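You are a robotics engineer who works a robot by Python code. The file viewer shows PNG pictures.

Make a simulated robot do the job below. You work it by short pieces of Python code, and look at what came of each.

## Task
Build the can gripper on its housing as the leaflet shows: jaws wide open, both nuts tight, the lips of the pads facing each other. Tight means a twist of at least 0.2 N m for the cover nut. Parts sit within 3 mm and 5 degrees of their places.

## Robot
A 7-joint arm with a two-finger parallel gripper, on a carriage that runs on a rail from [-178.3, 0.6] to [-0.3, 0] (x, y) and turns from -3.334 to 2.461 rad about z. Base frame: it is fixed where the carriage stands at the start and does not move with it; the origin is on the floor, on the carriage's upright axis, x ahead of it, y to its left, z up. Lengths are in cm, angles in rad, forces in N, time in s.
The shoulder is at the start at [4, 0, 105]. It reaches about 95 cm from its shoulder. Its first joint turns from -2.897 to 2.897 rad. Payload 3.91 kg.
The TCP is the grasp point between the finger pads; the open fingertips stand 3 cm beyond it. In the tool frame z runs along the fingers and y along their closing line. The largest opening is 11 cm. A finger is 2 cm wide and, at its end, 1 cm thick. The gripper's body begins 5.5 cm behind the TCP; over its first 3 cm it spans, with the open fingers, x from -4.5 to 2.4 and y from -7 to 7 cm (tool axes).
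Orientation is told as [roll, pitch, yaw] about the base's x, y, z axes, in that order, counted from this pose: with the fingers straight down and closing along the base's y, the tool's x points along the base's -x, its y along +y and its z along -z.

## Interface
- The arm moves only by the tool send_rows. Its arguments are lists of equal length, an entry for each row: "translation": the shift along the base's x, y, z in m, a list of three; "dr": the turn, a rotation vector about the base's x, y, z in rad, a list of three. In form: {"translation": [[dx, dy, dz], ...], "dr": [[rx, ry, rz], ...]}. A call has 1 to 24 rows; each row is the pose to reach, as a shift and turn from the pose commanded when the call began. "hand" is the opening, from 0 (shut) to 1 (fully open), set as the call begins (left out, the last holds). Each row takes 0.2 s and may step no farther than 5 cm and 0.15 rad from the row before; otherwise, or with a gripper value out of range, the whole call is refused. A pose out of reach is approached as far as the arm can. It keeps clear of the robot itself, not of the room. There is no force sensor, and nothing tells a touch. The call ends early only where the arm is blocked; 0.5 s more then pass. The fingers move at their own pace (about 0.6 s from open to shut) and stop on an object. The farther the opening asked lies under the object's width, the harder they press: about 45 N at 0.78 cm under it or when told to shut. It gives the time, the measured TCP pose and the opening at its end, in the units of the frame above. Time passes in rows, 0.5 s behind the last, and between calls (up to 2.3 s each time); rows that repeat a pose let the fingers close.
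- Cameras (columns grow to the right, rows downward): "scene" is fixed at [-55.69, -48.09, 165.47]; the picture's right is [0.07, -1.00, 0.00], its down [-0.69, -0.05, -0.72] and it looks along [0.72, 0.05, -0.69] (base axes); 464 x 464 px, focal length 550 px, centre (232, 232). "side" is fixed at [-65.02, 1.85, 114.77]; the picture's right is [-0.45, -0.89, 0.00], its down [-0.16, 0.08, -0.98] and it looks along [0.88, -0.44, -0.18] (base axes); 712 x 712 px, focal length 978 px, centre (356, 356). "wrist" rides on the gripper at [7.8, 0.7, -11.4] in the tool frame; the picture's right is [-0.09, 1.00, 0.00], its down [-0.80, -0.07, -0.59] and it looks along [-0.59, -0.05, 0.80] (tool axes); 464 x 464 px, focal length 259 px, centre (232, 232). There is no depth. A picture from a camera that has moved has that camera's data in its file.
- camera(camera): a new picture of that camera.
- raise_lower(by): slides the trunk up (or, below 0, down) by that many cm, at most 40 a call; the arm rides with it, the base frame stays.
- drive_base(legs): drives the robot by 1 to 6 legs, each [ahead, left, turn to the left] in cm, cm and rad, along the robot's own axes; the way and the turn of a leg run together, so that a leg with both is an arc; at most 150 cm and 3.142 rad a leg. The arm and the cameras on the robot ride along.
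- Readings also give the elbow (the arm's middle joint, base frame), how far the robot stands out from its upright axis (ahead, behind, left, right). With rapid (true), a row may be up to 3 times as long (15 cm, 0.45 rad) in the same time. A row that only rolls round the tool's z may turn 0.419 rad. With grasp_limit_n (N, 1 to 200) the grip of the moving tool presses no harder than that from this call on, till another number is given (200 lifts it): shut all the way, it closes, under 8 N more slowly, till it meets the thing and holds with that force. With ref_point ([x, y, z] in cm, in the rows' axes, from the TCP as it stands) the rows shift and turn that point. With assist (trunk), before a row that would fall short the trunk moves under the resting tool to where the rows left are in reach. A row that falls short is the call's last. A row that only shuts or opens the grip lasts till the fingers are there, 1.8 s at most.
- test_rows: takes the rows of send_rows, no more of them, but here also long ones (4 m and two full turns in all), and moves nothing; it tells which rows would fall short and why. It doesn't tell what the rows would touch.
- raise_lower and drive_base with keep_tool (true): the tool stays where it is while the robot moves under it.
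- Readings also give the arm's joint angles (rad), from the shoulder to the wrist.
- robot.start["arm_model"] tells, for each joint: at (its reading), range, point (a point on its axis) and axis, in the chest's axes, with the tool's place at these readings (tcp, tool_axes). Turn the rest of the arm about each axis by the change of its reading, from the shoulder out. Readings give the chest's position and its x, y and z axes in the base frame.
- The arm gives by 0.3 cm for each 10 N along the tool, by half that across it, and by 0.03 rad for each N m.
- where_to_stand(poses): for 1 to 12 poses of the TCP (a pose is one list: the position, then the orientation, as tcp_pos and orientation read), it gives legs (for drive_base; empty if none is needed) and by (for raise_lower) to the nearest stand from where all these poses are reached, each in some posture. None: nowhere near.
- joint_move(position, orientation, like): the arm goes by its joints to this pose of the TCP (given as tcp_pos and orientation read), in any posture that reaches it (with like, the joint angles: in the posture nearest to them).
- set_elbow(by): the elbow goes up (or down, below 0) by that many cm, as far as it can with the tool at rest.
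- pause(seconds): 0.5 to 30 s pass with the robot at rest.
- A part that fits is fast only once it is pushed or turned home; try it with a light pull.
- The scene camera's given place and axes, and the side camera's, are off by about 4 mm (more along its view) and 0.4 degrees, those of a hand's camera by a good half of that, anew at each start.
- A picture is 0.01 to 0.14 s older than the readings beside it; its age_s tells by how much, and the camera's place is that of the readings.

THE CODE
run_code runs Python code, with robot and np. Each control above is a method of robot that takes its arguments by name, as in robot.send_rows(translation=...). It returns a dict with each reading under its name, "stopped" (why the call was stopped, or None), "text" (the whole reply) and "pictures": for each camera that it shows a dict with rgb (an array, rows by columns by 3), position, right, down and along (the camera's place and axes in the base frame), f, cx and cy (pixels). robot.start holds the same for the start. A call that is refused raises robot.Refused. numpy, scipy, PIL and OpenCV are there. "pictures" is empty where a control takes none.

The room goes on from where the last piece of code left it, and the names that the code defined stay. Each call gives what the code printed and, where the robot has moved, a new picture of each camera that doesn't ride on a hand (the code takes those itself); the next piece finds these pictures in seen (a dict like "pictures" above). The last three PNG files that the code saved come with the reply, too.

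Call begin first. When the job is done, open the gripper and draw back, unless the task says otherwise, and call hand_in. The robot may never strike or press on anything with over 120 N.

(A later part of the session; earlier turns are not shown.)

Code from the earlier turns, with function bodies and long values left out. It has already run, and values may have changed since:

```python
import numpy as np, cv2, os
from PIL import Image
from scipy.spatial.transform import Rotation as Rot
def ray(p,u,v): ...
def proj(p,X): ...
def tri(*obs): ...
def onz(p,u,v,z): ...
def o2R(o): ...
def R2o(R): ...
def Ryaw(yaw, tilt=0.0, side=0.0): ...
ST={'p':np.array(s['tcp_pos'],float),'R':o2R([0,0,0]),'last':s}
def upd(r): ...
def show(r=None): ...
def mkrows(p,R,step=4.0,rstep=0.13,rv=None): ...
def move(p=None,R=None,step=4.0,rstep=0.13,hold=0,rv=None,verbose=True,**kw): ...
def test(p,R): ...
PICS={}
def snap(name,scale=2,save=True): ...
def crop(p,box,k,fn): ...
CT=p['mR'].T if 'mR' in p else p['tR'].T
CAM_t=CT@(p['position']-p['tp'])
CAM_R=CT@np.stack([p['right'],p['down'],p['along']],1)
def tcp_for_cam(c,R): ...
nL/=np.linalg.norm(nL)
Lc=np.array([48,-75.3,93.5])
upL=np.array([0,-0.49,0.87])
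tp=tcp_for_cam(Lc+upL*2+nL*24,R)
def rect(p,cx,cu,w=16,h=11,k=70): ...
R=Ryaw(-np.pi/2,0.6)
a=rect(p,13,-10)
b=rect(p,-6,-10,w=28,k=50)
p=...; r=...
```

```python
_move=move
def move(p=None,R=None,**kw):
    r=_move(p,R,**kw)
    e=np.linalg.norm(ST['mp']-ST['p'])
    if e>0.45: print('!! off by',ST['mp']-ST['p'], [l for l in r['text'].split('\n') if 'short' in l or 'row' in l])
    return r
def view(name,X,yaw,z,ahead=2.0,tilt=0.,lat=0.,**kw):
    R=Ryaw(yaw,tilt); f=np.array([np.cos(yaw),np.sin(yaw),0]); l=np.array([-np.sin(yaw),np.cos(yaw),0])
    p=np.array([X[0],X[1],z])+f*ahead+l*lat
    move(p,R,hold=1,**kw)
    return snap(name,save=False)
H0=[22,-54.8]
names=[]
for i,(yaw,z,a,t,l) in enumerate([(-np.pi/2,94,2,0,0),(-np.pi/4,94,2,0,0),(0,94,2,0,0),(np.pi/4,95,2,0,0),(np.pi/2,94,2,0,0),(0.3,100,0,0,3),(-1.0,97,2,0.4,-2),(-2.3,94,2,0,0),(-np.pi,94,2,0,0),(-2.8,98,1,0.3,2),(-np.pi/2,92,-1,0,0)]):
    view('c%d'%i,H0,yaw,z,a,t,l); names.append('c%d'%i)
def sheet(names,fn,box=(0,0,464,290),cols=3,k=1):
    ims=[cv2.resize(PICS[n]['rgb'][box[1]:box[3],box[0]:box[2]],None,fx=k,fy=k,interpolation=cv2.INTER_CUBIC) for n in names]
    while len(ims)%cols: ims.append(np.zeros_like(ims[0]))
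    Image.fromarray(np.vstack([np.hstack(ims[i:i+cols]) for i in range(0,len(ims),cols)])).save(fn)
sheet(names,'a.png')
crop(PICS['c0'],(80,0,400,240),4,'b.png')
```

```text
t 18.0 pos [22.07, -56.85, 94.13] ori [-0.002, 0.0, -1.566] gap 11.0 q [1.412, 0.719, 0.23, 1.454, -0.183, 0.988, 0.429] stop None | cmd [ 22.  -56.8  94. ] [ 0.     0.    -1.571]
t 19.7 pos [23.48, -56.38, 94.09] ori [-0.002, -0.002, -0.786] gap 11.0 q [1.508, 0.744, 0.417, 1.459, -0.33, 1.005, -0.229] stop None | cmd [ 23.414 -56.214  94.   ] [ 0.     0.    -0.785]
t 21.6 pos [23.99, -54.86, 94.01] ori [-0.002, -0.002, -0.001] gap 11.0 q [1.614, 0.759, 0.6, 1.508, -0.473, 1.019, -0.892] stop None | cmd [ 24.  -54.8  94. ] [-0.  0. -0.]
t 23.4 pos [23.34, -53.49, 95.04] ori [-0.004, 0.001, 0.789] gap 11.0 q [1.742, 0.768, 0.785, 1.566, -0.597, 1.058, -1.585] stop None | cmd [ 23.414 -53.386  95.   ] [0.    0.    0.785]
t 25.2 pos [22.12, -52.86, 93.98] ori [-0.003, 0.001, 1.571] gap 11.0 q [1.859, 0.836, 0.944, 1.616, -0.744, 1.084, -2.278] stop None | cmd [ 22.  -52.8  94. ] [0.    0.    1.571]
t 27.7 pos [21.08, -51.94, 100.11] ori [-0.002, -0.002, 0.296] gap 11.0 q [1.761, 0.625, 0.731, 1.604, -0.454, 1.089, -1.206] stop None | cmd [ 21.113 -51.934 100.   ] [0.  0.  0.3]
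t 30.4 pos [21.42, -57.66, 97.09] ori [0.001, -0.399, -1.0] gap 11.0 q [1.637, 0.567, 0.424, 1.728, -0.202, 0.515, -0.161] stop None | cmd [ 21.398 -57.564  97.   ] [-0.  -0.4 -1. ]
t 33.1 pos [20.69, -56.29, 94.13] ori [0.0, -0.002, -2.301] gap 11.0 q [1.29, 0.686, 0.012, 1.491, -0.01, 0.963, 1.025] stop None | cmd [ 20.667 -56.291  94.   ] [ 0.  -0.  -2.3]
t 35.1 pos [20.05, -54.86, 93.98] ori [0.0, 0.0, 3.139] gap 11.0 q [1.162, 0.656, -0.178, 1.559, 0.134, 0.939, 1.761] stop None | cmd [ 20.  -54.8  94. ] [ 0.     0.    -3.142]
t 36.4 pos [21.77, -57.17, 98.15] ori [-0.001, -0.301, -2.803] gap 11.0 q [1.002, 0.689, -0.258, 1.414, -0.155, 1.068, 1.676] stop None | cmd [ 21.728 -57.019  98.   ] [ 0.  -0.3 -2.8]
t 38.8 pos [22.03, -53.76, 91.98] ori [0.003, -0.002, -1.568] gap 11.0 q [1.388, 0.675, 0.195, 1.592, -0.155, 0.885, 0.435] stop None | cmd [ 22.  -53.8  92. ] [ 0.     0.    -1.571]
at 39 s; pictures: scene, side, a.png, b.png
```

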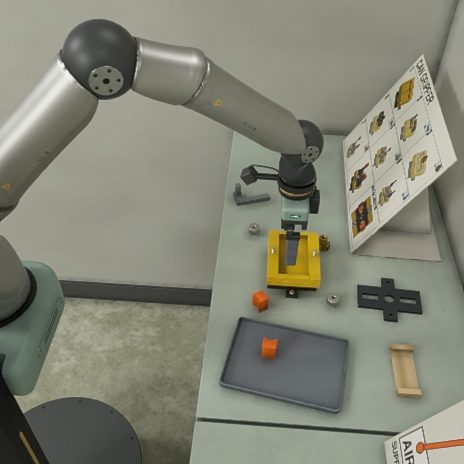

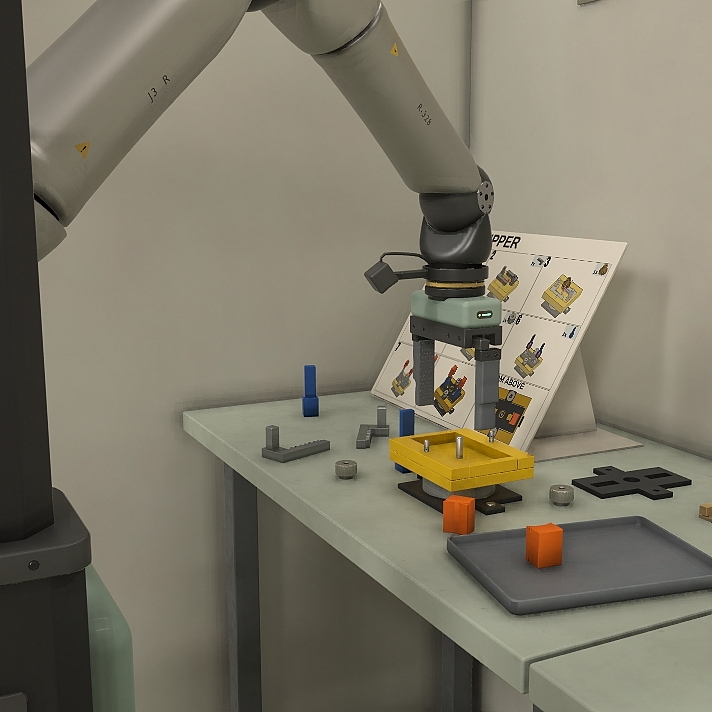

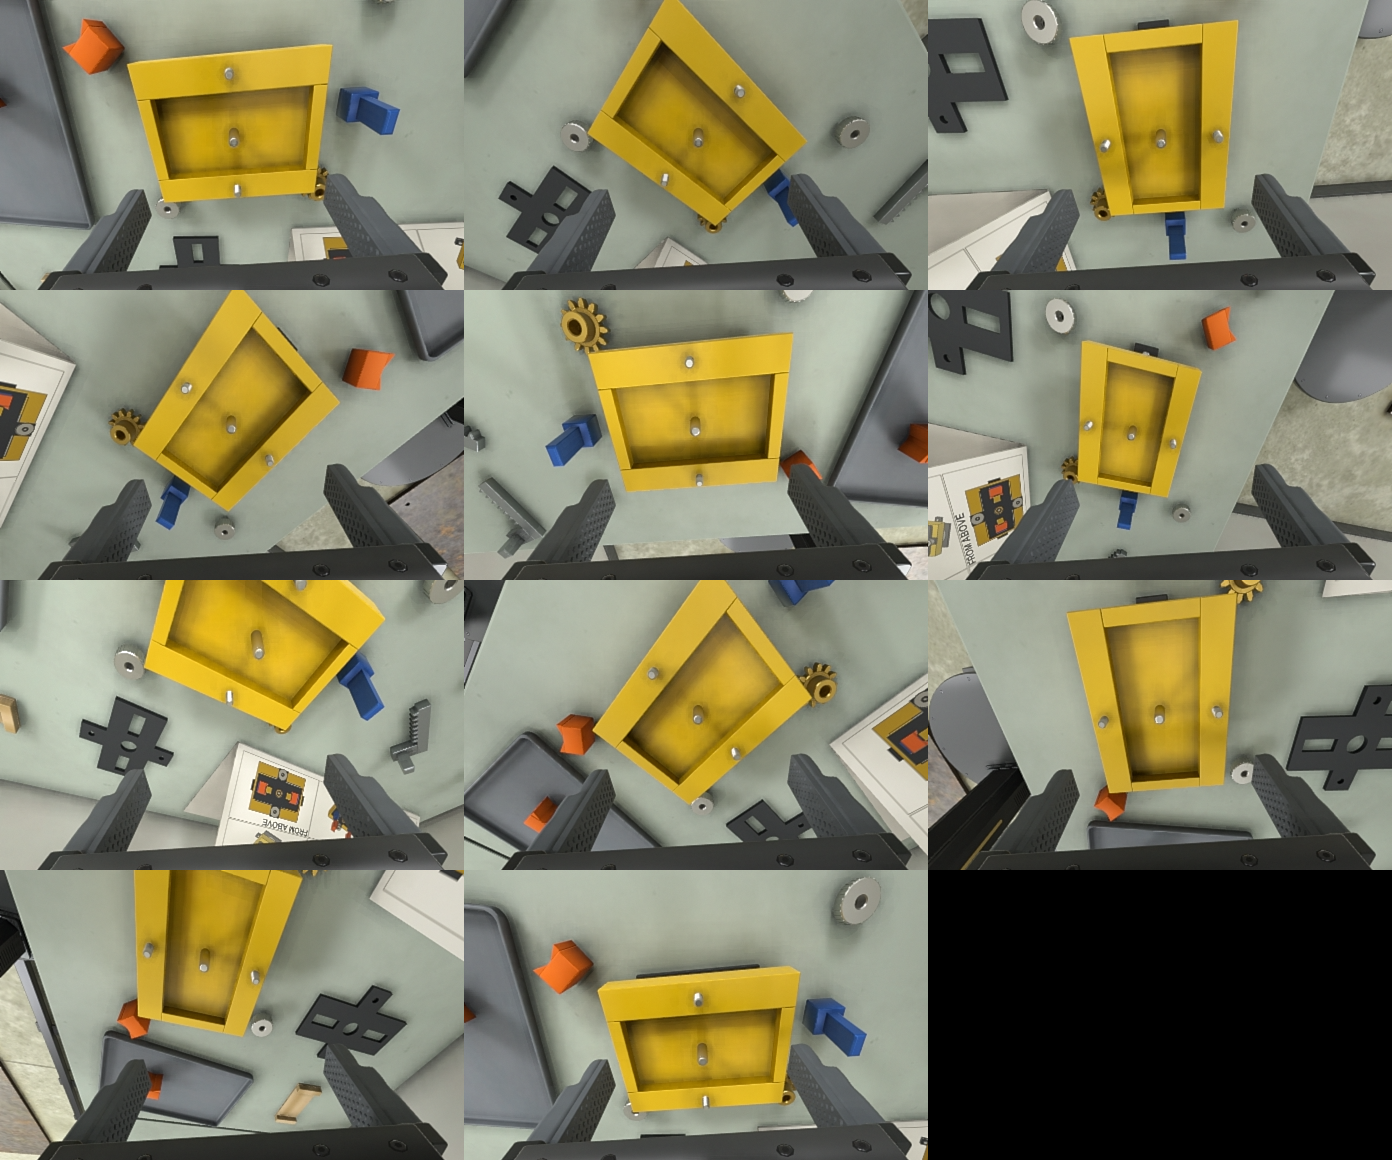

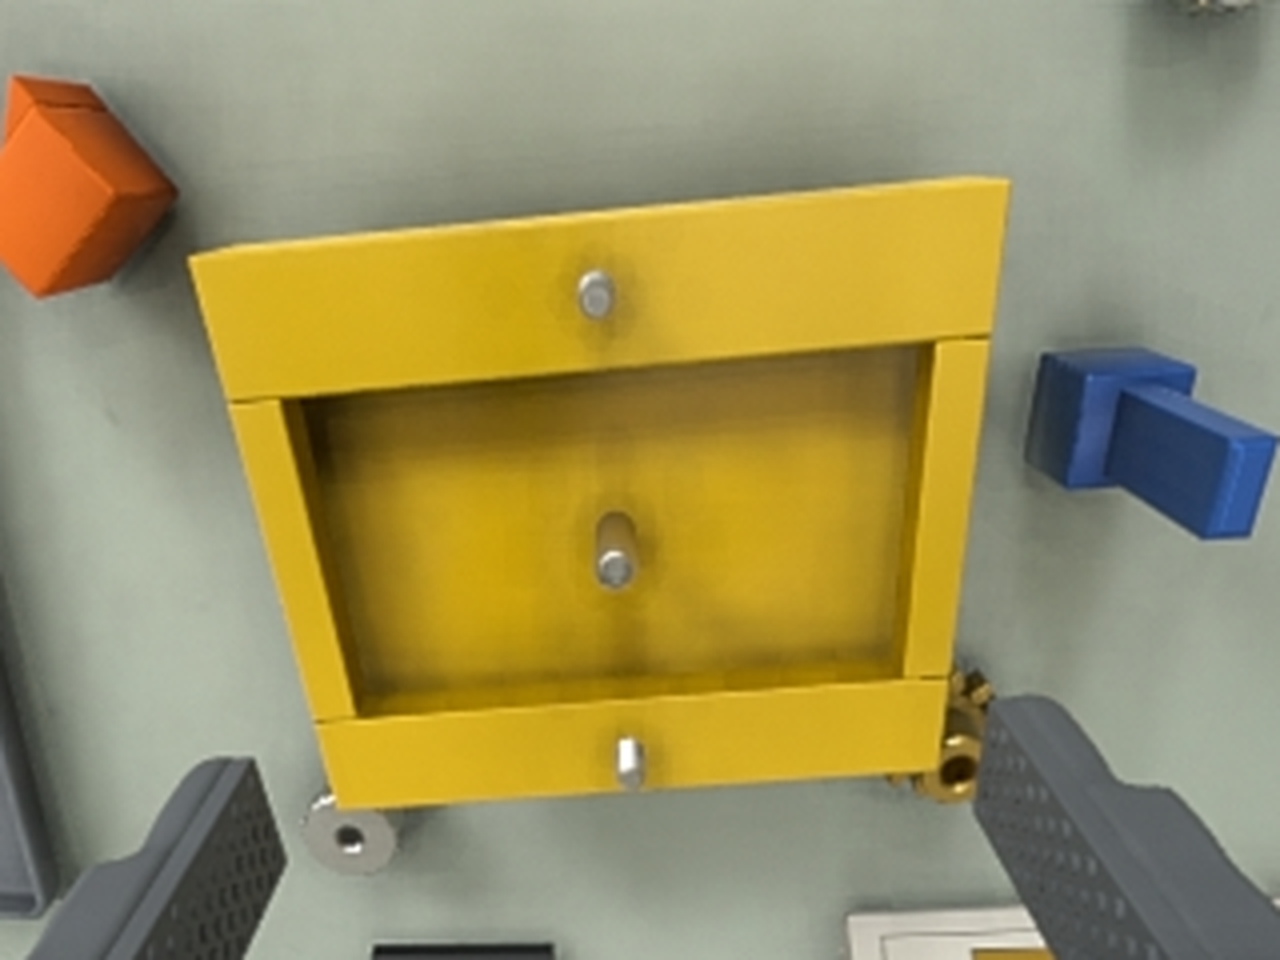

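```python
from scipy.optimize import least_squares
from scipy.ndimage import map_coordinates, gaussian_filter1d
CAL=np.zeros(8) # cam-frame translation(3), rotvec(3), df, k1
def camof(p,cal=None,d=None):
    cal=CAL if cal is None else cal
    Rc=np.stack([p['right'],p['down'],p['along']],1); U,_,Vt=np.linalg.svd(Rc);Rc=U@Vt
    c=np.array(p['position'],float)+Rc@cal[:3]; Rc=Rc@Rot.from_rotvec(cal[3:6]).as_matrix()
    if d is not None:
        c=c+d[:3]; Rc=Rot.from_rotvec(d[3:6]).as_matrix()@Rc
    return c,Rc,p['f']*(1+cal[6]),cal[7]
def pj(cam,X):
    c,Rc,f,k1=cam; Y=(np.atleast_2d(X)-c)@Rc; xy=Y[:,:2]/Y[:,2:]
    xy=xy*(1+k1*(xy**2).sum(1,keepdims=True))
    return 232+f*xy
def unpj(cam,u,v):
    c,Rc,f,k1=cam; xy=(np.array([u,v],float)-232)/f; x=xy.copy()
    for _ in range(6): x=xy/(1+k1*(x@x))
    d=Rc@np.array([x[0],x[1],1]); return c,d/np.linalg.norm(d)
def wz(n,u,v,z):
    c,d=unpj(camof(PICS[n]),u,v); return c+d*(z-c[2])/d[2]
def wtri(*obs):
    A=np.zeros((3,3));b=np.zeros(3)
    for n,u,v in obs:
        o,d=unpj(camof(PICS[n]),u,v);M=np.eye(3)-np.outer(d,d);A+=M;b+=M@o
    X=np.linalg.solve(A,b)
    return X,[np.round(pj(camof(PICS[n]),X)[0]-[u,v],1) for n,u,v in obs]
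def gmask_open():
    m=np.zeros((464,464),np.uint8)
    cv2.fillPoly(m,[np.array([(0,300),(55,268),(98,213),(128,185),(148,185),(156,215),(132,268),(350,252),(320,203),(323,170),(348,170),(378,195),(420,250),(464,280),(464,464),(0,464)])],1)
    return m
GM=gmask_open()
def findedges(img,uv,nrm,w=3.0,mask=None,thr=6,chan=None):
    ts=np.arange(-w-1,w+1.01,0.25)
    P=uv[:,None,:]+ts[None,:,None]*nrm[:,None,:]
    tg=np.stack([-nrm[:,1],nrm[:,0]],1)
    im=img.astype(float) if chan is None else chan(img.astype(float))[...,None]
    prof=0
    for o in(-0.7,0,0.7):
        Q=P+o*tg[:,None,:]
        prof=prof+np.stack([map_coordinates(im[...,c],[Q[...,1]-.5,Q[...,0]-.5],order=1,mode='nearest') for c in range(im.shape[2])],-1)/3
    g=np.linalg.norm(gaussian_filter1d(prof,2.2,axis=1,order=1),axis=2)*4
    gi=g[:,4:-4];i=gi.argmax(1)+4;ar=np.arange(len(i))
    a,b,c=g[ar,i-1],g[ar,i],g[ar,i+1]
    off=ts[i]+0.25*0.5*(a-c)/np.minimum(a-2*b+c,-1e-9)
    ok=(b>thr)&(b>=a)&(b>=c)&(uv.min(1)>4)&(uv.max(1)<460)
    if mask is not None:
        ii=np.clip(uv.astype(int),0,463); ok&=mask[ii[:,1],ii[:,0]]==0
    return uv+np.clip(off,-w-1,w+1)[:,None]*nrm,ok,b
def Rz(a): return Rot.from_euler('z',a).as_matrix()
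def seg(a,b,n,m=0.08):
    t=np.linspace(m,1-m,n)[:,None];a=np.array(a,float);b=np.array(b,float)
    return a+t*(b-a),np.tile((b-a)/np.linalg.norm(b-a),(n,1))
def hmodel(h):
    x,y,z,th,a,b,c,d=h;P=[];T=[];N=[];K=[]
    for k,(A,B) in enumerate([(a,b),(c,d)]):
        for (p0,p1,nn) in [((-A,B,0),(A,B,0),(0,1,0)),((-A,-B,0),(A,-B,0),(0,-1,0)),((A,-B,0),(A,B,0),(1,0,0)),((-A,-B,0),(-A,B,0),(-1,0,0))]:
            p,t=seg(p0,p1,20,0.04);P.append(p);T.append(t);N.append(np.tile(nn,(20,1))*(1-2*k));K.append(np.full(20,k))
    R=Rz(th);return np.vstack(P)@R.T+[x,y,z],np.vstack(T)@R.T,np.vstack(N)@R.T,np.hstack(K)
def normals(cam,P,T):
    uv=pj(cam,P);t=pj(cam,P+0.01*T)-uv;t/=np.linalg.norm(t,axis=1,keepdims=True)
    return uv,np.stack([-t[:,1],t[:,0]],1)
cs=[wtri(('c0',80+191/4,258/4),('c2',1225-928,212),('h0',309/2,106/2))]
for a,b in [((80+191/4,258/4),(1237-928,21)),((80+1009/4,180/4),(1224-928,211)),((80+338/4,808/4),(1070-928,39)),((80+283/4,399/4),(1202-928,42)),((80+935/4,341/4),(1199-928,202)),((80+355/4,716/4),(1107-928,52)),((80+615/4,568/4),(1161-928,143))]:
    print(wtri(('c0',*a),('c2',*b)))
```

```text
(array([ 15.933, -49.538,  85.607]), [array([-1.5, -1.4]), array([-1.5,  1.6])])
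(array([ 28.745, -49.641,  86.356]), [array([0.1, 0.2]), array([ 0.1, -0.1])])
(array([ 15.867, -59.758,  85.507]), [array([-0.9, -0.9]), array([-1. ,  1.5])])
(array([ 16.798, -51.64 ,  85.522]), [array([-2. , -1.8]), array([-2. ,  2.3])])
(array([ 28.01 , -51.75 ,  85.772]), [array([-0.1, -0.1]), array([-0.1,  0.1])])
(array([ 16.736, -57.611,  85.535]), [array([-1.1, -1. ]), array([-1.2,  1.6])])
(array([ 22.376, -54.658,  86.726]), [array([-1. , -1.2]), array([-1. ,  1.2])])
at 39 s; pictures: none, as the robot has not moved
```

```python
h=np.array([22.3,-54.7,85.6,0.0,6.45,5.1,5.55,3.0])
CN=names+['h0','o1']
def hcollect(h,cal,w,D=None):
    obs=[]
    P,T,N,K=hmodel(h)
    for j,n in enumerate(CN):
        cam=camof(PICS[n],cal,None if D is None else D[j]);uv,nr=normals(cam,P,T)
        facing=((cam[0]-P)*N).sum(1)
        use=np.where(K==0,facing<-0.2,(facing>1.5))
        e,ok,g=findedges(PICS[n]['rgb'],uv,nr,w,GM)
        ok&=use; obs.append((np.where(ok)[0],e[ok],nr[ok]))
    return obs
def hres(h,cal,obs,D=None):
    P=hmodel(h)[0];out=[]
    for j,(n,(i,e,nr)) in enumerate(zip(CN,obs)):
        out.append(((pj(camof(PICS[n],cal,None if D is None else D[j]),P[i])-e)*nr).sum(1))
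    return out
cal=np.zeros(8)
for w in (6,4,2.5,2):
    obs=hcollect(h,cal,w)
    f=lambda x:np.hstack(hres(x[:8],np.r_[x[8:14],0,0],obs)+[x[8:11]*0.3])
    o=least_squares(f,np.r_[h,cal[:6]],loss='soft_l1',f_scale=0.4);h=o.x[:8];cal=np.r_[o.x[8:],0,0]
    print(h,cal,[round(float(np.sqrt(np.mean(r**2))),2) for r in hres(h,cal,obs)])
f=lambda x:np.hstack(hres(x[:8],x[8:16],obs)+[x[8:11]*0.3])
o=least_squares(f,np.r_[h,cal],loss='soft_l1',f_scale=0.4)
np.set_printoptions(precision=4)
print(o.x,[round(float(np.sqrt(np.mean(r**2))),2) for r in hres(o.x[:8],o.x[8:],obs)])
print([round(float(np.median(np.abs(r))),2) for r in hres(o.x[:8],o.x[8:],obs)])
```

```text
[ 22.244 -54.771  85.351   0.001   6.539   5.161   5.623   3.033] [-0.231  0.005  0.17   0.004  0.003 -0.005  0.     0.   ] [0.71, 1.22, 1.29, 0.82, 0.93, 0.75, 0.66, 0.98, 1.32, 0.27, 0.55, 1.57, 2.2]
[ 22.24  -54.772  85.298   0.001   6.56    5.173   5.629   3.038] [-0.205 -0.047  0.149  0.002  0.002 -0.005  0.     0.   ] [0.45, 1.26, 1.07, 0.63, 0.8, 0.43, 0.59, 0.7, 1.29, 0.46, 0.53, 0.46, 0.36]
[ 22.238 -54.771  85.294   0.001   6.556   5.173   5.628   3.036] [-0.203 -0.063  0.15   0.002  0.002 -0.005  0.     0.   ] [0.26, 1.24, 1.04, 0.57, 0.81, 0.44, 0.48, 0.65, 1.05, 0.28, 0.51, 0.48, 0.35]
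[ 22.238 -54.774  85.273   0.      6.556   5.17    5.629   3.035] [-0.192 -0.098  0.151  0.001  0.001 -0.005  0.     0.   ] [0.28, 1.1, 0.98, 0.59, 0.82, 0.45, 0.44, 0.58, 0.99, 0.26, 0.49, 0.48, 0.35]
[ 22.2327 -54.775   85.3197  -0.0006   6.5456   5.1647   5.6173   3.0352  -0.1775   0.0136  -0.0235   0.0053   0.0002  -0.0043   0.0131  -0.0072] [0.35, 1.07, 0.94, 0.65, 0.76, 0.41, 0.39, 0.44, 1.16, 0.23, 0.43, 0.52, 0.31]
[0.22, 0.46, 0.67, 0.45, 0.65, 0.25, 0.31, 0.38, 0.77, 0.11, 0.33, 0.48, 0.27]
at 39 s; pictures: none, as the robot has not moved
```

```python
nv=len(CN)
D=np.zeros((nv,6))
for w in (3,2):
    obs=hcollect(h,cal,w,D)
    def f(x):
        DD=x[14:].reshape(nv,6)
        return np.hstack(hres(x[:8],np.r_[x[8:14],0,0],obs,DD)+[x[8:11]*0.3/0.25,(DD[:,:3]*0.5/0.06).ravel(),(DD[:,3:]*0.5/0.002).ravel()])
    o=least_squares(f,np.r_[h,cal[:6],D.ravel()],loss='soft_l1',f_scale=0.6);h=o.x[:8];cal=np.r_[o.x[8:14],0,0];D=o.x[14:].reshape(nv,6)
print(h,cal,[round(float(np.sqrt(np.mean(r**2))),2) for r in hres(h,cal,obs,D)])
np.set_printoptions(precision=3)
X0=np.array([h[0],h[1],h[2]])
for j,n in enumerate(CN):
    p=PICS[n]; c,Rc,_,_=camof(p,cal,D[j])
    # housing centre in cam frame (truth) ; vs predicted by picture pose / reading / command
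    Y=Rc.T@(X0-c)
    c0,Rc0,_,_=camof(p,np.zeros(8))
    outs=[]
    Rn=np.stack([[-0.0879,0.9961,0.0002],[-0.8015,-0.0706,-0.5938],[-0.5915,-0.0524,0.8046]],1); tn=np.array([7.8,0.7,-11.4])
    for cc,RR in[(c0,Rc0),(p['tp']+p['tR']@tn,p['tR']@Rn),(p['cp']+p['cR']@tn,p['cR']@Rn)]:
        cc=cc+RR@cal[:3];RR=RR@Rot.from_rotvec(cal[3:6]).as_matrix()
        outs.append(cc+RR@Y-X0)
    print(n,round(R2o(p['cR'])[2],2),D[j],'|',*outs)
```

```text
[ 22.2255 -54.765   85.3076  -0.0045   6.5861   5.1839   5.6572   3.0523] [-0.1886 -0.1331  0.042  -0.0026 -0.0008 -0.0009  0.      0.    ] [0.18, 0.21, 0.25, 0.2, 0.18, 0.2, 0.14, 0.19, 0.25, 0.15, 0.19, 0.14, 0.13]
c0 -1.57 [-0.002  0.012  0.022  0.     0.001 -0.002] | [ 0.024 -0.015 -0.022] [-0.066 -0.106  0.092] [-0.109 -0.057 -0.038]
c1 -0.79 [-0.03  -0.114  0.025 -0.001  0.    -0.001] | [ 0.039  0.135 -0.028] [-0.022 -0.146 -0.   ] [-0.089  0.044 -0.086]
c2 -0.0 [-0.06  -0.005 -0.068  0.001  0.002  0.003] | [ 0.09  -0.023  0.078] [-0.106 -0.07  -0.065] [-0.114  0.006 -0.071]
c3 0.79 [ 0.026 -0.013  0.054  0.002 -0.     0.001] | [-0.023 -0.027 -0.061] [-0.131 -0.154 -0.125] [-0.082 -0.01  -0.168]
c4 1.57 [ 0.023  0.045 -0.008  0.002 -0.001  0.   ] | [-0.042 -0.076 -0.002] [-0.01  -0.183 -0.051] [-0.156 -0.114 -0.033]
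c5 0.3 [-0.026  0.013 -0.03   0.001  0.002  0.   ] | [ 0.067 -0.035  0.045] [-0.129 -0.051 -0.013] [-0.121 -0.022 -0.13 ]
c6 -1.0 [ 0.032 -0.008 -0.003 -0.    -0.     0.001] | [-0.039  0.005  0.001] [-0.095 -0.049  0.095] [-0.119  0.032  0.001]
c7 -2.3 [ 0.066 -0.014  0.029 -0.     0.001 -0.   ] | [-0.045  0.014 -0.034] [-0.013 -0.029 -0.017] [-0.026 -0.016 -0.142]
c8 -3.14 [-0.124 -0.026 -0.081 -0.001  0.001  0.   ] | [0.148 0.045 0.075] [ 0.014 -0.057 -0.114] [-0.036  0.009 -0.094]
c9 -2.8 [0.026 0.02  0.102 0.    0.    0.   ] | [-0.026 -0.023 -0.102] [-0.021 -0.162  0.063] [-0.054 -0.017 -0.087]
c10 -1.57 [ 0.03   0.026 -0.034  0.001  0.     0.   ] | [-0.028 -0.044  0.043] [ 0.036  0.006 -0.154] [-0.017 -0.021 -0.137]
h0 -1.57 [-0.027  0.03   0.036  0.001  0.001 -0.001] | [ 0.065 -0.058 -0.031] [-0.112 -0.037 -0.038] [-0.166  0.023  0.032]
o1 -1.57 [ 0.013 -0.01  -0.04   0.    -0.001 -0.001] | [-0.022  0.005  0.041] [ 0.014 -0.032 -0.007] [-0.146 -0.066 -0.047]
at 39 s; pictures: none, as the robot has not moved
```

```python
def orth(M):
    U,_,Vt=np.linalg.svd(M);return U@Vt
def Rpic(p): return orth(np.stack([p['right'],p['down'],p['along']],1))
AL=list(PICS.values())
TN=np.mean([p['tR'].T@(p['position']-p['tp']) for p in AL],0); RN=orth(np.mean([p['tR'].T@Rpic(p) for p in AL],0))
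print(TN,RN)
for n in CN:
    p=PICS[n]; R2=Rpic(p)@RN.T; p2=p['position']-R2@TN
    print(n,'read-cmd',p['tp']-p['cp'],Rot.from_matrix(p['tR']@p['cR'].T).as_rotvec(),'pic-cmd',p2-p['cp'],Rot.from_matrix(R2@p['cR'].T).as_rotvec())
```

```text
[  7.807   0.726 -11.428] [[-0.088 -0.801 -0.592]
 [ 0.996 -0.071 -0.052]
 [-0.    -0.595  0.804]]
c0 read-cmd [ 0.07 -0.05  0.13] [-0.     0.002  0.005] pic-cmd [ 0.118  0.07  -0.014] [-0.002  0.001  0.006]
c1 read-cmd [ 0.066 -0.166  0.09 ] [-0.003  0.    -0.001] pic-cmd [0.079 0.108 0.031] [-0.003 -0.002  0.001]
c2 read-cmd [-0.01 -0.06  0.01] [-0.002 -0.002 -0.001] pic-cmd [ 0.174 -0.04   0.118] [-0.004 -0.002 -0.003]
c3 read-cmd [-0.074 -0.104  0.04 ] [-0.004 -0.002  0.004] pic-cmd [ 0.042 -0.016  0.072] [-0.004 -0.003  0.002]
c4 read-cmd [ 0.12 -0.06 -0.02] [-0.001 -0.003  0.   ] pic-cmd [ 0.127  0.033 -0.005] [-0.001 -0.003 -0.001]
c5 read-cmd [-0.033 -0.006  0.11 ] [-0.001 -0.002 -0.004] pic-cmd [ 0.166 -0.023  0.132] [-0.002 -0.002 -0.005]
c6 read-cmd [ 0.022 -0.096  0.09 ] [ 0.001 -0.     0.   ] pic-cmd [ 0.057 -0.087 -0.044] [0.004 0.    0.002]
c7 read-cmd [0.023 0.001 0.13 ] [-0.001  0.001 -0.001] pic-cmd [-0.029  0.065  0.076] [0.    0.001 0.   ]
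c8 read-cmd [ 0.05 -0.06 -0.02] [-0.    -0.    -0.003] pic-cmd [0.19  0.085 0.133] [-0.    -0.001 -0.004]
c9 read-cmd [ 0.042 -0.151  0.15 ] [ 0.001  0.001 -0.003] pic-cmd [ 0.02   0.047 -0.046] [-0.001  0.    -0.003]
c10 read-cmd [ 0.03  0.04 -0.02] [-0.002 -0.003  0.003] pic-cmd [-0.061 -0.001  0.141] [-0.001 -0.002  0.   ]
h0 read-cmd [ 0.06 -0.06 -0.07] [0.    0.    0.003] pic-cmd [ 0.201 -0.023 -0.092] [-0.002 -0.     0.005]
o1 read-cmd [0.25 0.08 0.04] [-0.002  0.004 -0.002] pic-cmd [0.142 0.156 0.053] [-0.002  0.003 -0.   ]
at 39 s; pictures: none, as the robot has not moved
```

```python
off=np.array([0.07,-0.02,0.05])
ST['p']=ST['p']+off
for n,p in PICS.items(): p['cp']=p['cp']+off
def fuse(p):
    R2=Rpic(p)@RN.T; R=orth(R2+p['tR']); p2=p['position']-R@TN
    m=(p2+p['tp'])/2
    pos=0.5*m+0.5*p['cp'] if np.linalg.norm(m-p['cp'])<0.25 else m
    return pos,R
def toolof(p):
    if 'fp' not in p: p['fp'],p['fR']=fuse(p)
    return p['fp'],p['fR']
def camof(p,cal=None,d=None):
    cal=CAL if cal is None else cal
    tp,tR=toolof(p)
    if d is None: d=p.get('d')
    if d is not None: tp=tp+d[:3]; tR=Rot.from_rotvec(d[3:6]).as_matrix()@tR
    return tp+tR@(TN+cal[:3]), tR@RN@Rot.from_rotvec(cal[3:6]).as_matrix(), 258.8*(1+cal[6]),cal[7]
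def camtool(cal=None):
    cal=CAL if cal is None else cal
    return TN+cal[:3], RN@Rot.from_rotvec(cal[3:6]).as_matrix(), 258.8*(1+cal[6]),cal[7]
np.set_printoptions(precision=4)
for free in (0,1):
  cal=np.zeros(8);D=np.zeros((nv,6))
  for w in (4,2,2):
    obs=hcollect(h,cal,w,D)
    def f(x):
        DD=x[16:].reshape(nv,6)
        return np.hstack(hres(x[:8],x[8:16],obs,DD)+[x[8:11]*0.7/0.25,x[11:14]*0.7/0.004,x[14:16]*(10 if free else 1e4),(DD[:,:3]*0.7/0.035).ravel(),(DD[:,3:]*0.7/0.001).ravel()])
    o=least_squares(f,np.r_[h,cal,D.ravel()],loss='soft_l1',f_scale=0.8);h=o.x[:8];cal=o.x[8:16];D=o.x[16:].reshape(nv,6)
  print(h,cal,o.cost,[round(float(np.sqrt(np.mean(r**2))),2) for r in hres(h,cal,obs,D)])
  print(np.sqrt(np.diag(np.linalg.inv(o.jac.T@o.jac)))[:16]*0.7)
  print(D.std(0))
  if not free: keep=(h.copy(),cal.copy(),D.copy())
```

```text
[ 22.2128 -54.8214  85.2929  -0.0048   6.6104   5.2025   5.6781   3.0629] [ 0.0885 -0.239   0.039  -0.0015  0.0003 -0.     -0.     -0.    ] 34.09701542837703 [0.19, 0.22, 0.25, 0.2, 0.19, 0.24, 0.16, 0.21, 0.25, 0.15, 0.2, 0.14, 0.13]
[0.0141 0.0141 0.1035 0.0032 0.0224 0.0177 0.0193 0.011  0.0452 0.043  0.1001 0.0016 0.0023 0.0027 0.0001 0.0001]
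[0.026  0.0245 0.0275 0.0002 0.0003 0.0003]
[ 22.2146 -54.8205  85.2586  -0.0046   6.6323   5.2189   5.6963   3.0722] [ 0.0497 -0.2446  0.1078 -0.0022  0.0005 -0.0002 -0.005  -0.0036] 33.849637695902246 [0.19, 0.21, 0.25, 0.2, 0.19, 0.24, 0.16, 0.21, 0.25, 0.15, 0.2, 0.14, 0.13]
[0.0143 0.0141 0.1102 0.0032 0.0319 0.0246 0.027  0.0146 0.0597 0.0432 0.1241 0.0017 0.0023 0.0027 0.005  0.0042]
[0.0256 0.0244 0.0269 0.0002 0.0003 0.0003]
at 39 s; pictures: none, as the robot has not moved
```

```python
h,CAL,D=keep
for j,n in enumerate(CN): PICS[n]['d']=D[j]
np.set_printoptions(precision=3)
move([22,-54,97],Ryaw(-np.pi/2))
A0=[45,-46]; B0=[46.5,-56]
move([44,-48,97],Ryaw(-np.pi/2))
view('ra0',A0,-np.pi/2,90,2)
view('ra1',A0,-0.6,90,1)
view('ra2',A0,0.5,90,1)
view('ra3',A0,-2.6,90,1)
move([45,-52,93])
view('rb0',B0,-2.6,90,1)
view('rb1',B0,-np.pi/2,90,1)
view('rb2',B0,-0.5,90,1)
view('rb3',B0,0.6,91,1)
sheet(['ra0','ra1','ra2','ra3'],'a.png',box=(110,20,360,240),cols=2,k=3)
sheet(['rb0','rb1','rb2','rb3'],'b.png',box=(110,20,360,240),cols=2,k=3)
```

```text
t 39.7 pos [22.14, -54.14, 97.04] ori [0.004, -0.003, -1.573] gap 11.0 q [1.388, 0.613, 0.197, 1.545, -0.131, 0.991, 0.419] stop None | cmd [ 22. -54.  97.] [ 0.     0.    -1.571]
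t 41.3 pos [43.86, -47.82, 96.97] ori [0.001, -0.002, -1.575] gap 11.0 q [0.997, 0.75, 0.201, 1.297, -0.154, 1.107, 0.794] stop None | cmd [ 44. -48.  97.] [ 0.     0.    -1.571]
t 42.4 pos [44.9, -47.95, 89.94] ori [0.001, 0.0, -1.575] gap 11.0 q [0.986, 0.855, 0.204, 1.311, -0.183, 0.993, 0.822] stop None | cmd [ 45. -48.  90.] [ 0.     0.    -1.571]
t 44.4 pos [45.65, -46.59, 90.03] ori [0.001, -0.001, -0.596] gap 11.0 q [1.093, 0.878, 0.424, 1.335, -0.382, 1.007, -0.007] stop None | cmd [ 45.825 -46.565  90.   ] [ 0.   0.  -0.6]
t 46.7 pos [45.9, -45.68, 90.02] ori [0.004, -0.001, 0.499] gap 11.0 q [1.213, 0.916, 0.649, 1.37, -0.583, 1.049, -0.962] stop None | cmd [ 45.878 -45.521  90.   ] [0.  0.  0.5]
t 52.6 pos [44.12, -46.69, 90.01] ori [0.0, -0.001, -2.602] gap 11.0 q [0.841, 0.81, -0.028, 1.388, 0.023, 0.946, 1.728] stop None | cmd [ 44.143 -46.516  90.   ] [ 0.   0.  -2.6]
t 53.5 pos [45.01, -51.96, 93.03] ori [-0.001, 0.0, -2.6] gap 11.0 q [0.883, 0.902, -0.037, 1.115, 0.031, 1.126, 1.681] stop None | cmd [ 45. -52.  93.] [ 0.   0.  -2.6]
t 54.5 pos [45.62, -56.4, 90.02] ori [-0.001, -0.001, -2.6] gap 11.0 q [0.918, 1.073, -0.044, 0.867, 0.04, 1.204, 1.648] stop None | cmd [ 45.643 -56.516  90.   ] [ 0.   0.  -2.6]
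t 56.5 pos [46.57, -57.04, 89.93] ori [0.0, -0.001, -1.567] gap 11.0 q [0.976, 1.115, 0.12, 0.784, -0.115, 1.244, 0.681] stop None | cmd [ 46.5 -57.   90. ] [ 0.     0.    -1.571]
t 58.8 pos [47.25, -56.42, 89.99] ori [0.001, -0.001, -0.499] gap 11.0 q [1.033, 1.131, 0.319, 0.771, -0.3, 1.271, -0.304] stop None | cmd [ 47.378 -56.479  90.   ] [ 0.   0.  -0.5]
t 61.2 pos [47.32, -55.41, 91.0] ori [0.0, -0.004, 0.604] gap 11.0 q [1.093, 1.108, 0.48, 0.833, -0.445, 1.279, -1.332] stop None | cmd [ 47.325 -55.435  91.   ] [0.  0.  0.6]
at 61 s; pictures: scene, side, a.png, b.png
```

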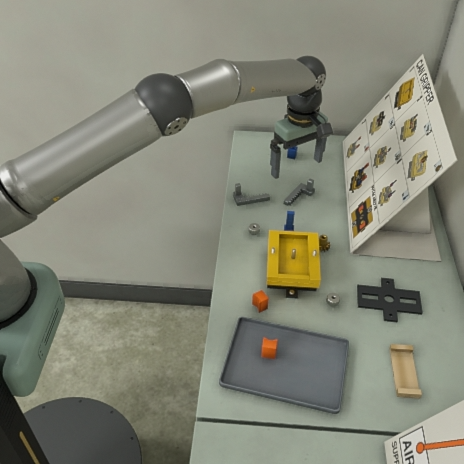

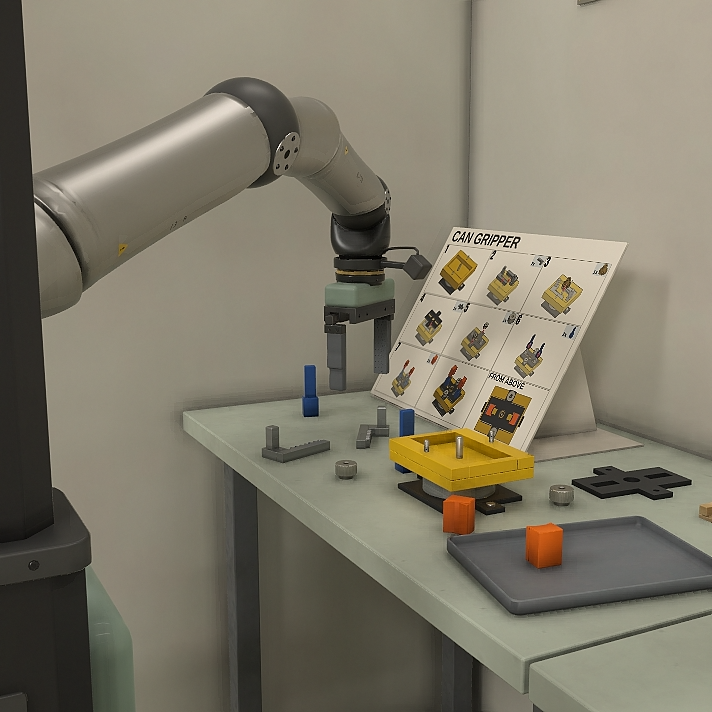

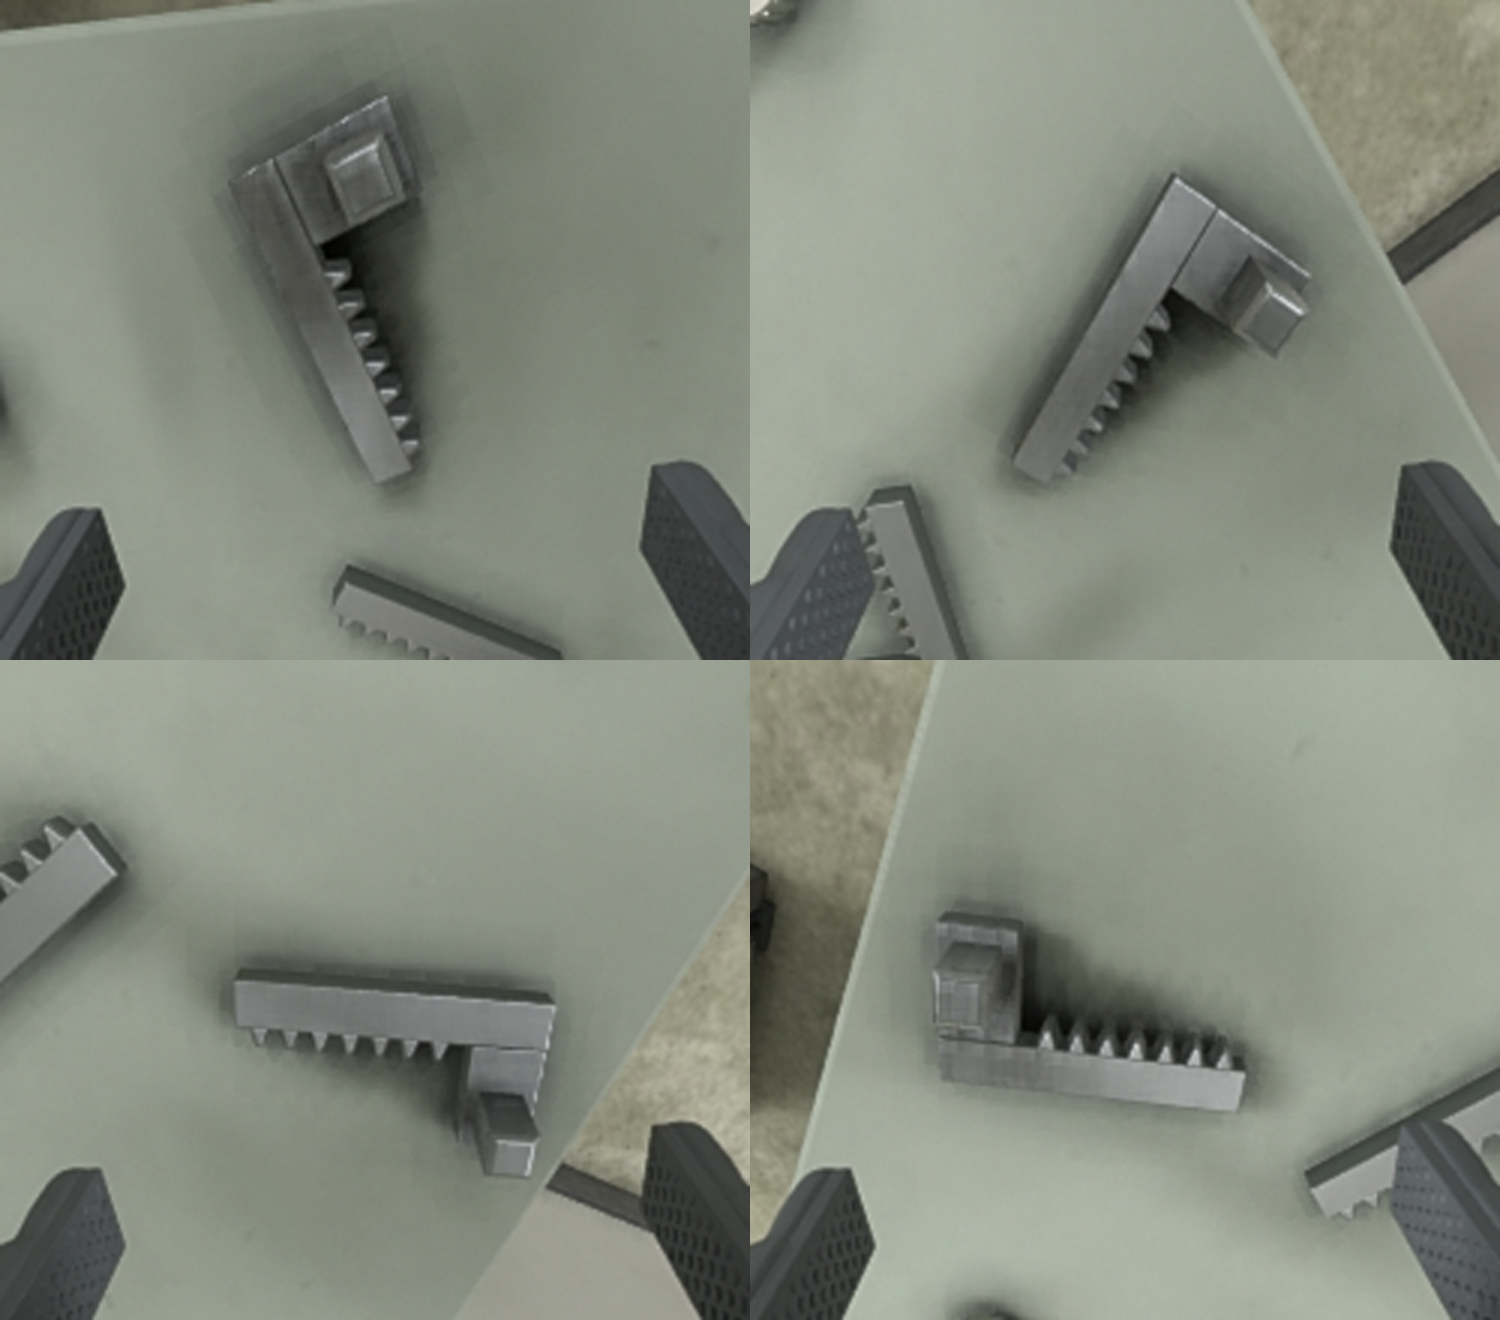

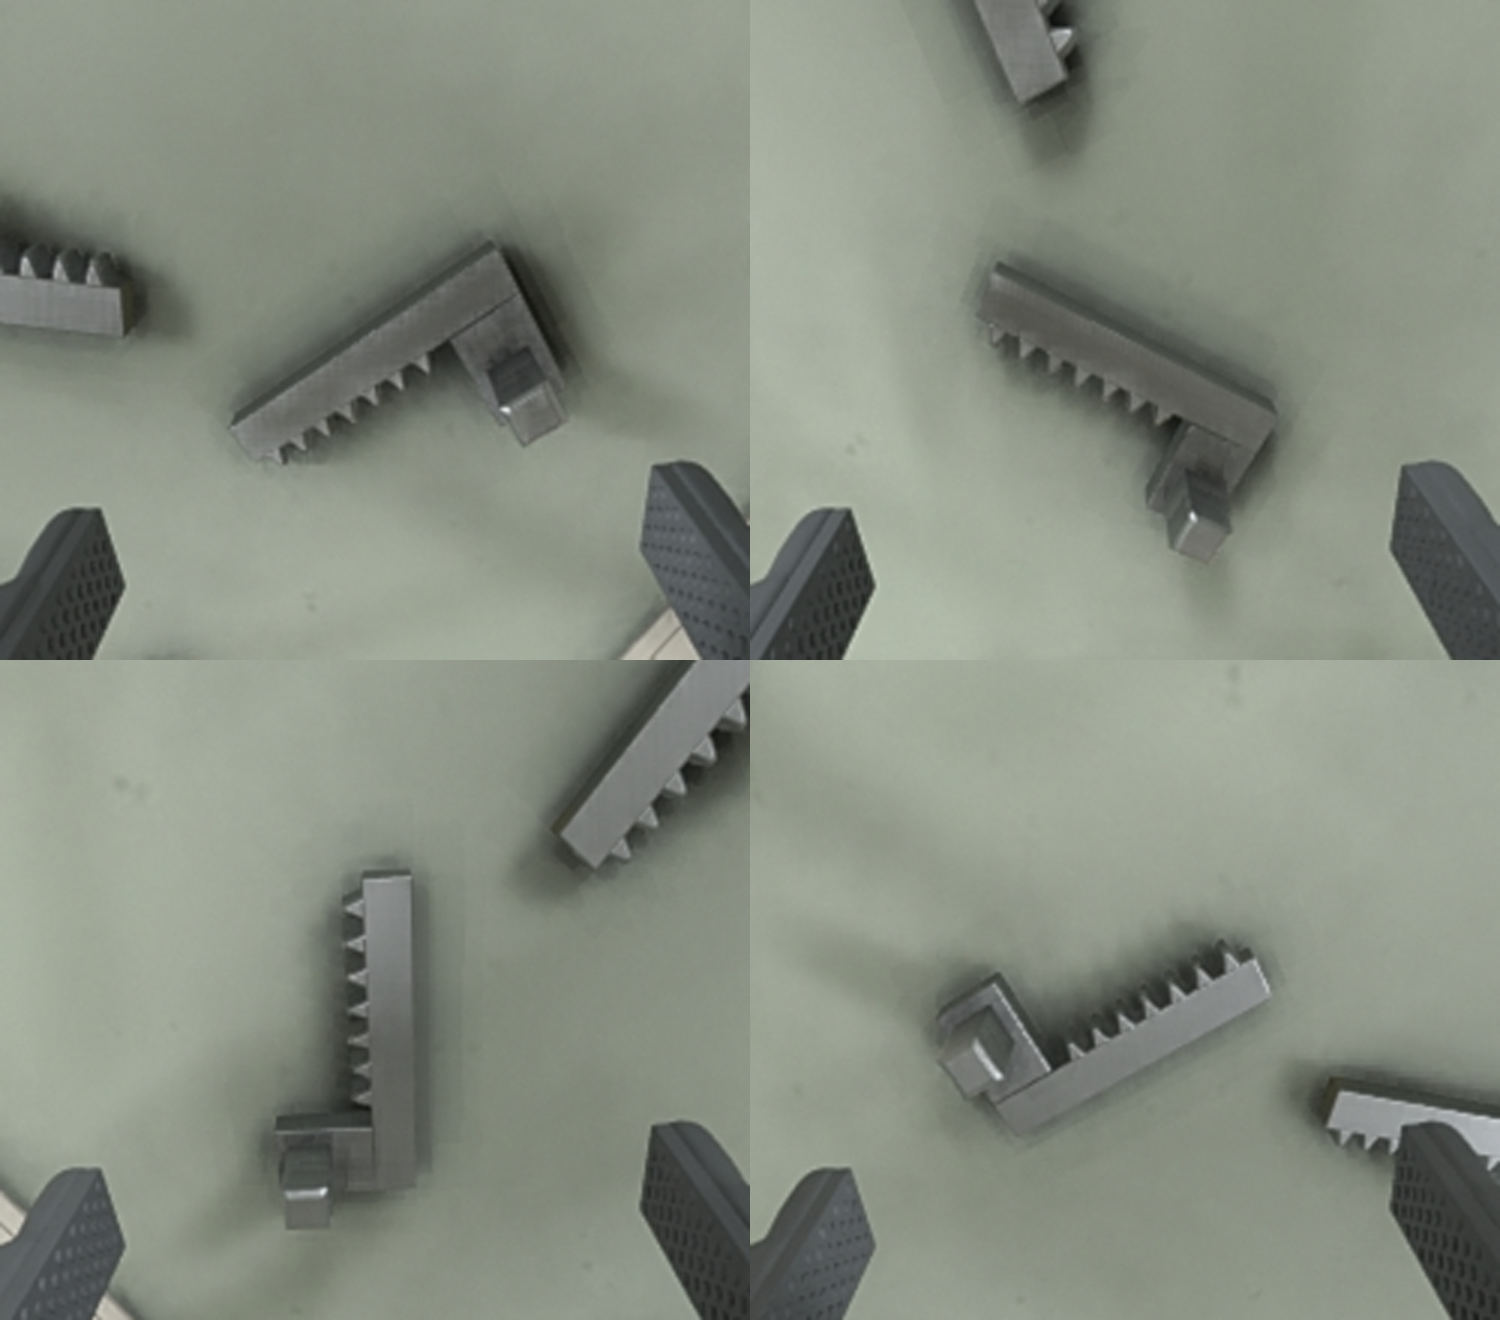

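```python
def sh(names,pts,box=(110,20,360,240),cols=2,k=3):
    W=(box[2]-box[0])*k;Hh=(box[3]-box[1])*k;o=[]
    for X,Y in pts:
        n=names[int(Y//Hh)*cols+int(X//W)];o.append((n,box[0]+(X%W)/k,box[1]+(Y%Hh)/k))
    return wtri(*o)
RA=['ra0','ra1','ra2','ra3'];RB=['rb0','rb1','rb2','rb3']
for k,pts in {'outer':[(232,182),(1176,177),(556,1006),(941,1080)],'freeback':[(378,484),(1013,461),(236,981),(1238,1111)],'freefront':[(411,468),(1045,483),(237,1026),(1245,1071)],
 'armouter':[(387,98),(1311,275),(937,923)],'arminner':[(421,190),(1021,930)],'inner':[(317,246),(1171,288),(470,1048),(1019,1042)],'post':[(362,181),(1274,322),(513,1158),(959,1005)],
 'freeback bottom':[(240,968),(1012,455)],'t1':[(347,273),(1166,326),(438,1060),(1047,1030)],'t7':[(418,446),(1072,475),(261,1045),(1226,1052)]}.items(): print(k,*sh(RA,pts))
for k,pts in {'outer':[(498,251),(1277,413),(416,1187),(1022,1137)],'freeback':[(229,429),(996,274),(411,877),(1272,992)],'freefront':[(253,462),(978,315),(363,879),(1254,957)],
 'inner':[(451,341),(1191,424),(373,1127),(1050,1071)],'post':[(529,416),(1199,536),(308,1210),(972,1067)]}.items(): print(k,*sh(RB,pts))
```

```text
outer [ 42.141 -42.032  80.977] [array([-1.4,  0.6]), array([0.2, 1.4]), array([ 0.5, -0.4]), array([-0.2, -1.1])]
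freeback [ 44.846 -49.764  80.917] [array([-1.2, -0.4]), array([0. , 1.6]), array([ 0.3, -0.5]), array([-0.1, -0.8])]
freefront [ 45.879 -49.394  80.951] [array([-0.4,  0.1]), array([0.8, 0.5]), array([ 0.3, -0.7]), array([ 0.3, -0. ])]
armouter [ 45.818 -40.731  81.045] [array([-1. , -0.3]), array([-0.4,  0.9]), array([-0.3, -0.7])]
arminner [ 46.515 -42.599  80.941] [array([-0.2,  0.6]), array([-0.4, -0.5])]
inner [ 43.967 -43.54   80.932] [array([-0.4,  0.6]), array([0.1, 1.2]), array([ 0.6, -0.7]), array([-0.5, -0.7])]
post [ 45.226 -41.984  83.895] [array([-0.1,  0.9]), array([-0.7,  0.7]), array([ 1.2, -0.2]), array([-0.1, -1. ])]
freeback bottom [ 44.737 -49.8    80.3  ] [array([-0.1,  0.1]), array([-0.1, -0.1])]
t1 [ 44.6   -44.156  80.959] [array([-0.7,  0.1]), array([0.3, 0.9]), array([ 0.7, -0.5]), array([ 0.4, -0.5])]
t7 [ 46.114 -48.655  81.036] [array([-0.4, -0.6]), array([0. , 0.6]), array([ 0.2, -0.2]), array([0.4, 0.1])]
outer [ 50.669 -57.103  81.117] [array([-1.9,  0.1]), array([0.4, 0.6]), array([ 0.2, -0.4]), array([-1.4,  0. ])]
freeback [ 43.69  -53.007  80.949] [array([0.2, 0.2]), array([-0.6, -0.6]), array([-0.2, -0.5]), array([-0.8,  0.7])]
freefront [ 43.124 -53.938  81.032] [array([0.2, 0.1]), array([0. , 0.1]), array([ 0.3, -0.3]), array([-0.,  0.])]
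inner [ 48.399 -57.19   81.098] [array([-1.,  0.]), array([0.8, 0.2]), array([-0.4,  0. ]), array([-0.1, -0.2])]
post [ 48.311 -59.159  83.777] [array([0.1, 0. ]), array([0.4, 0.5]), array([-0.2, -1. ]), array([0. , 0.5])]
at 61 s; pictures: none, as the robot has not moved
```

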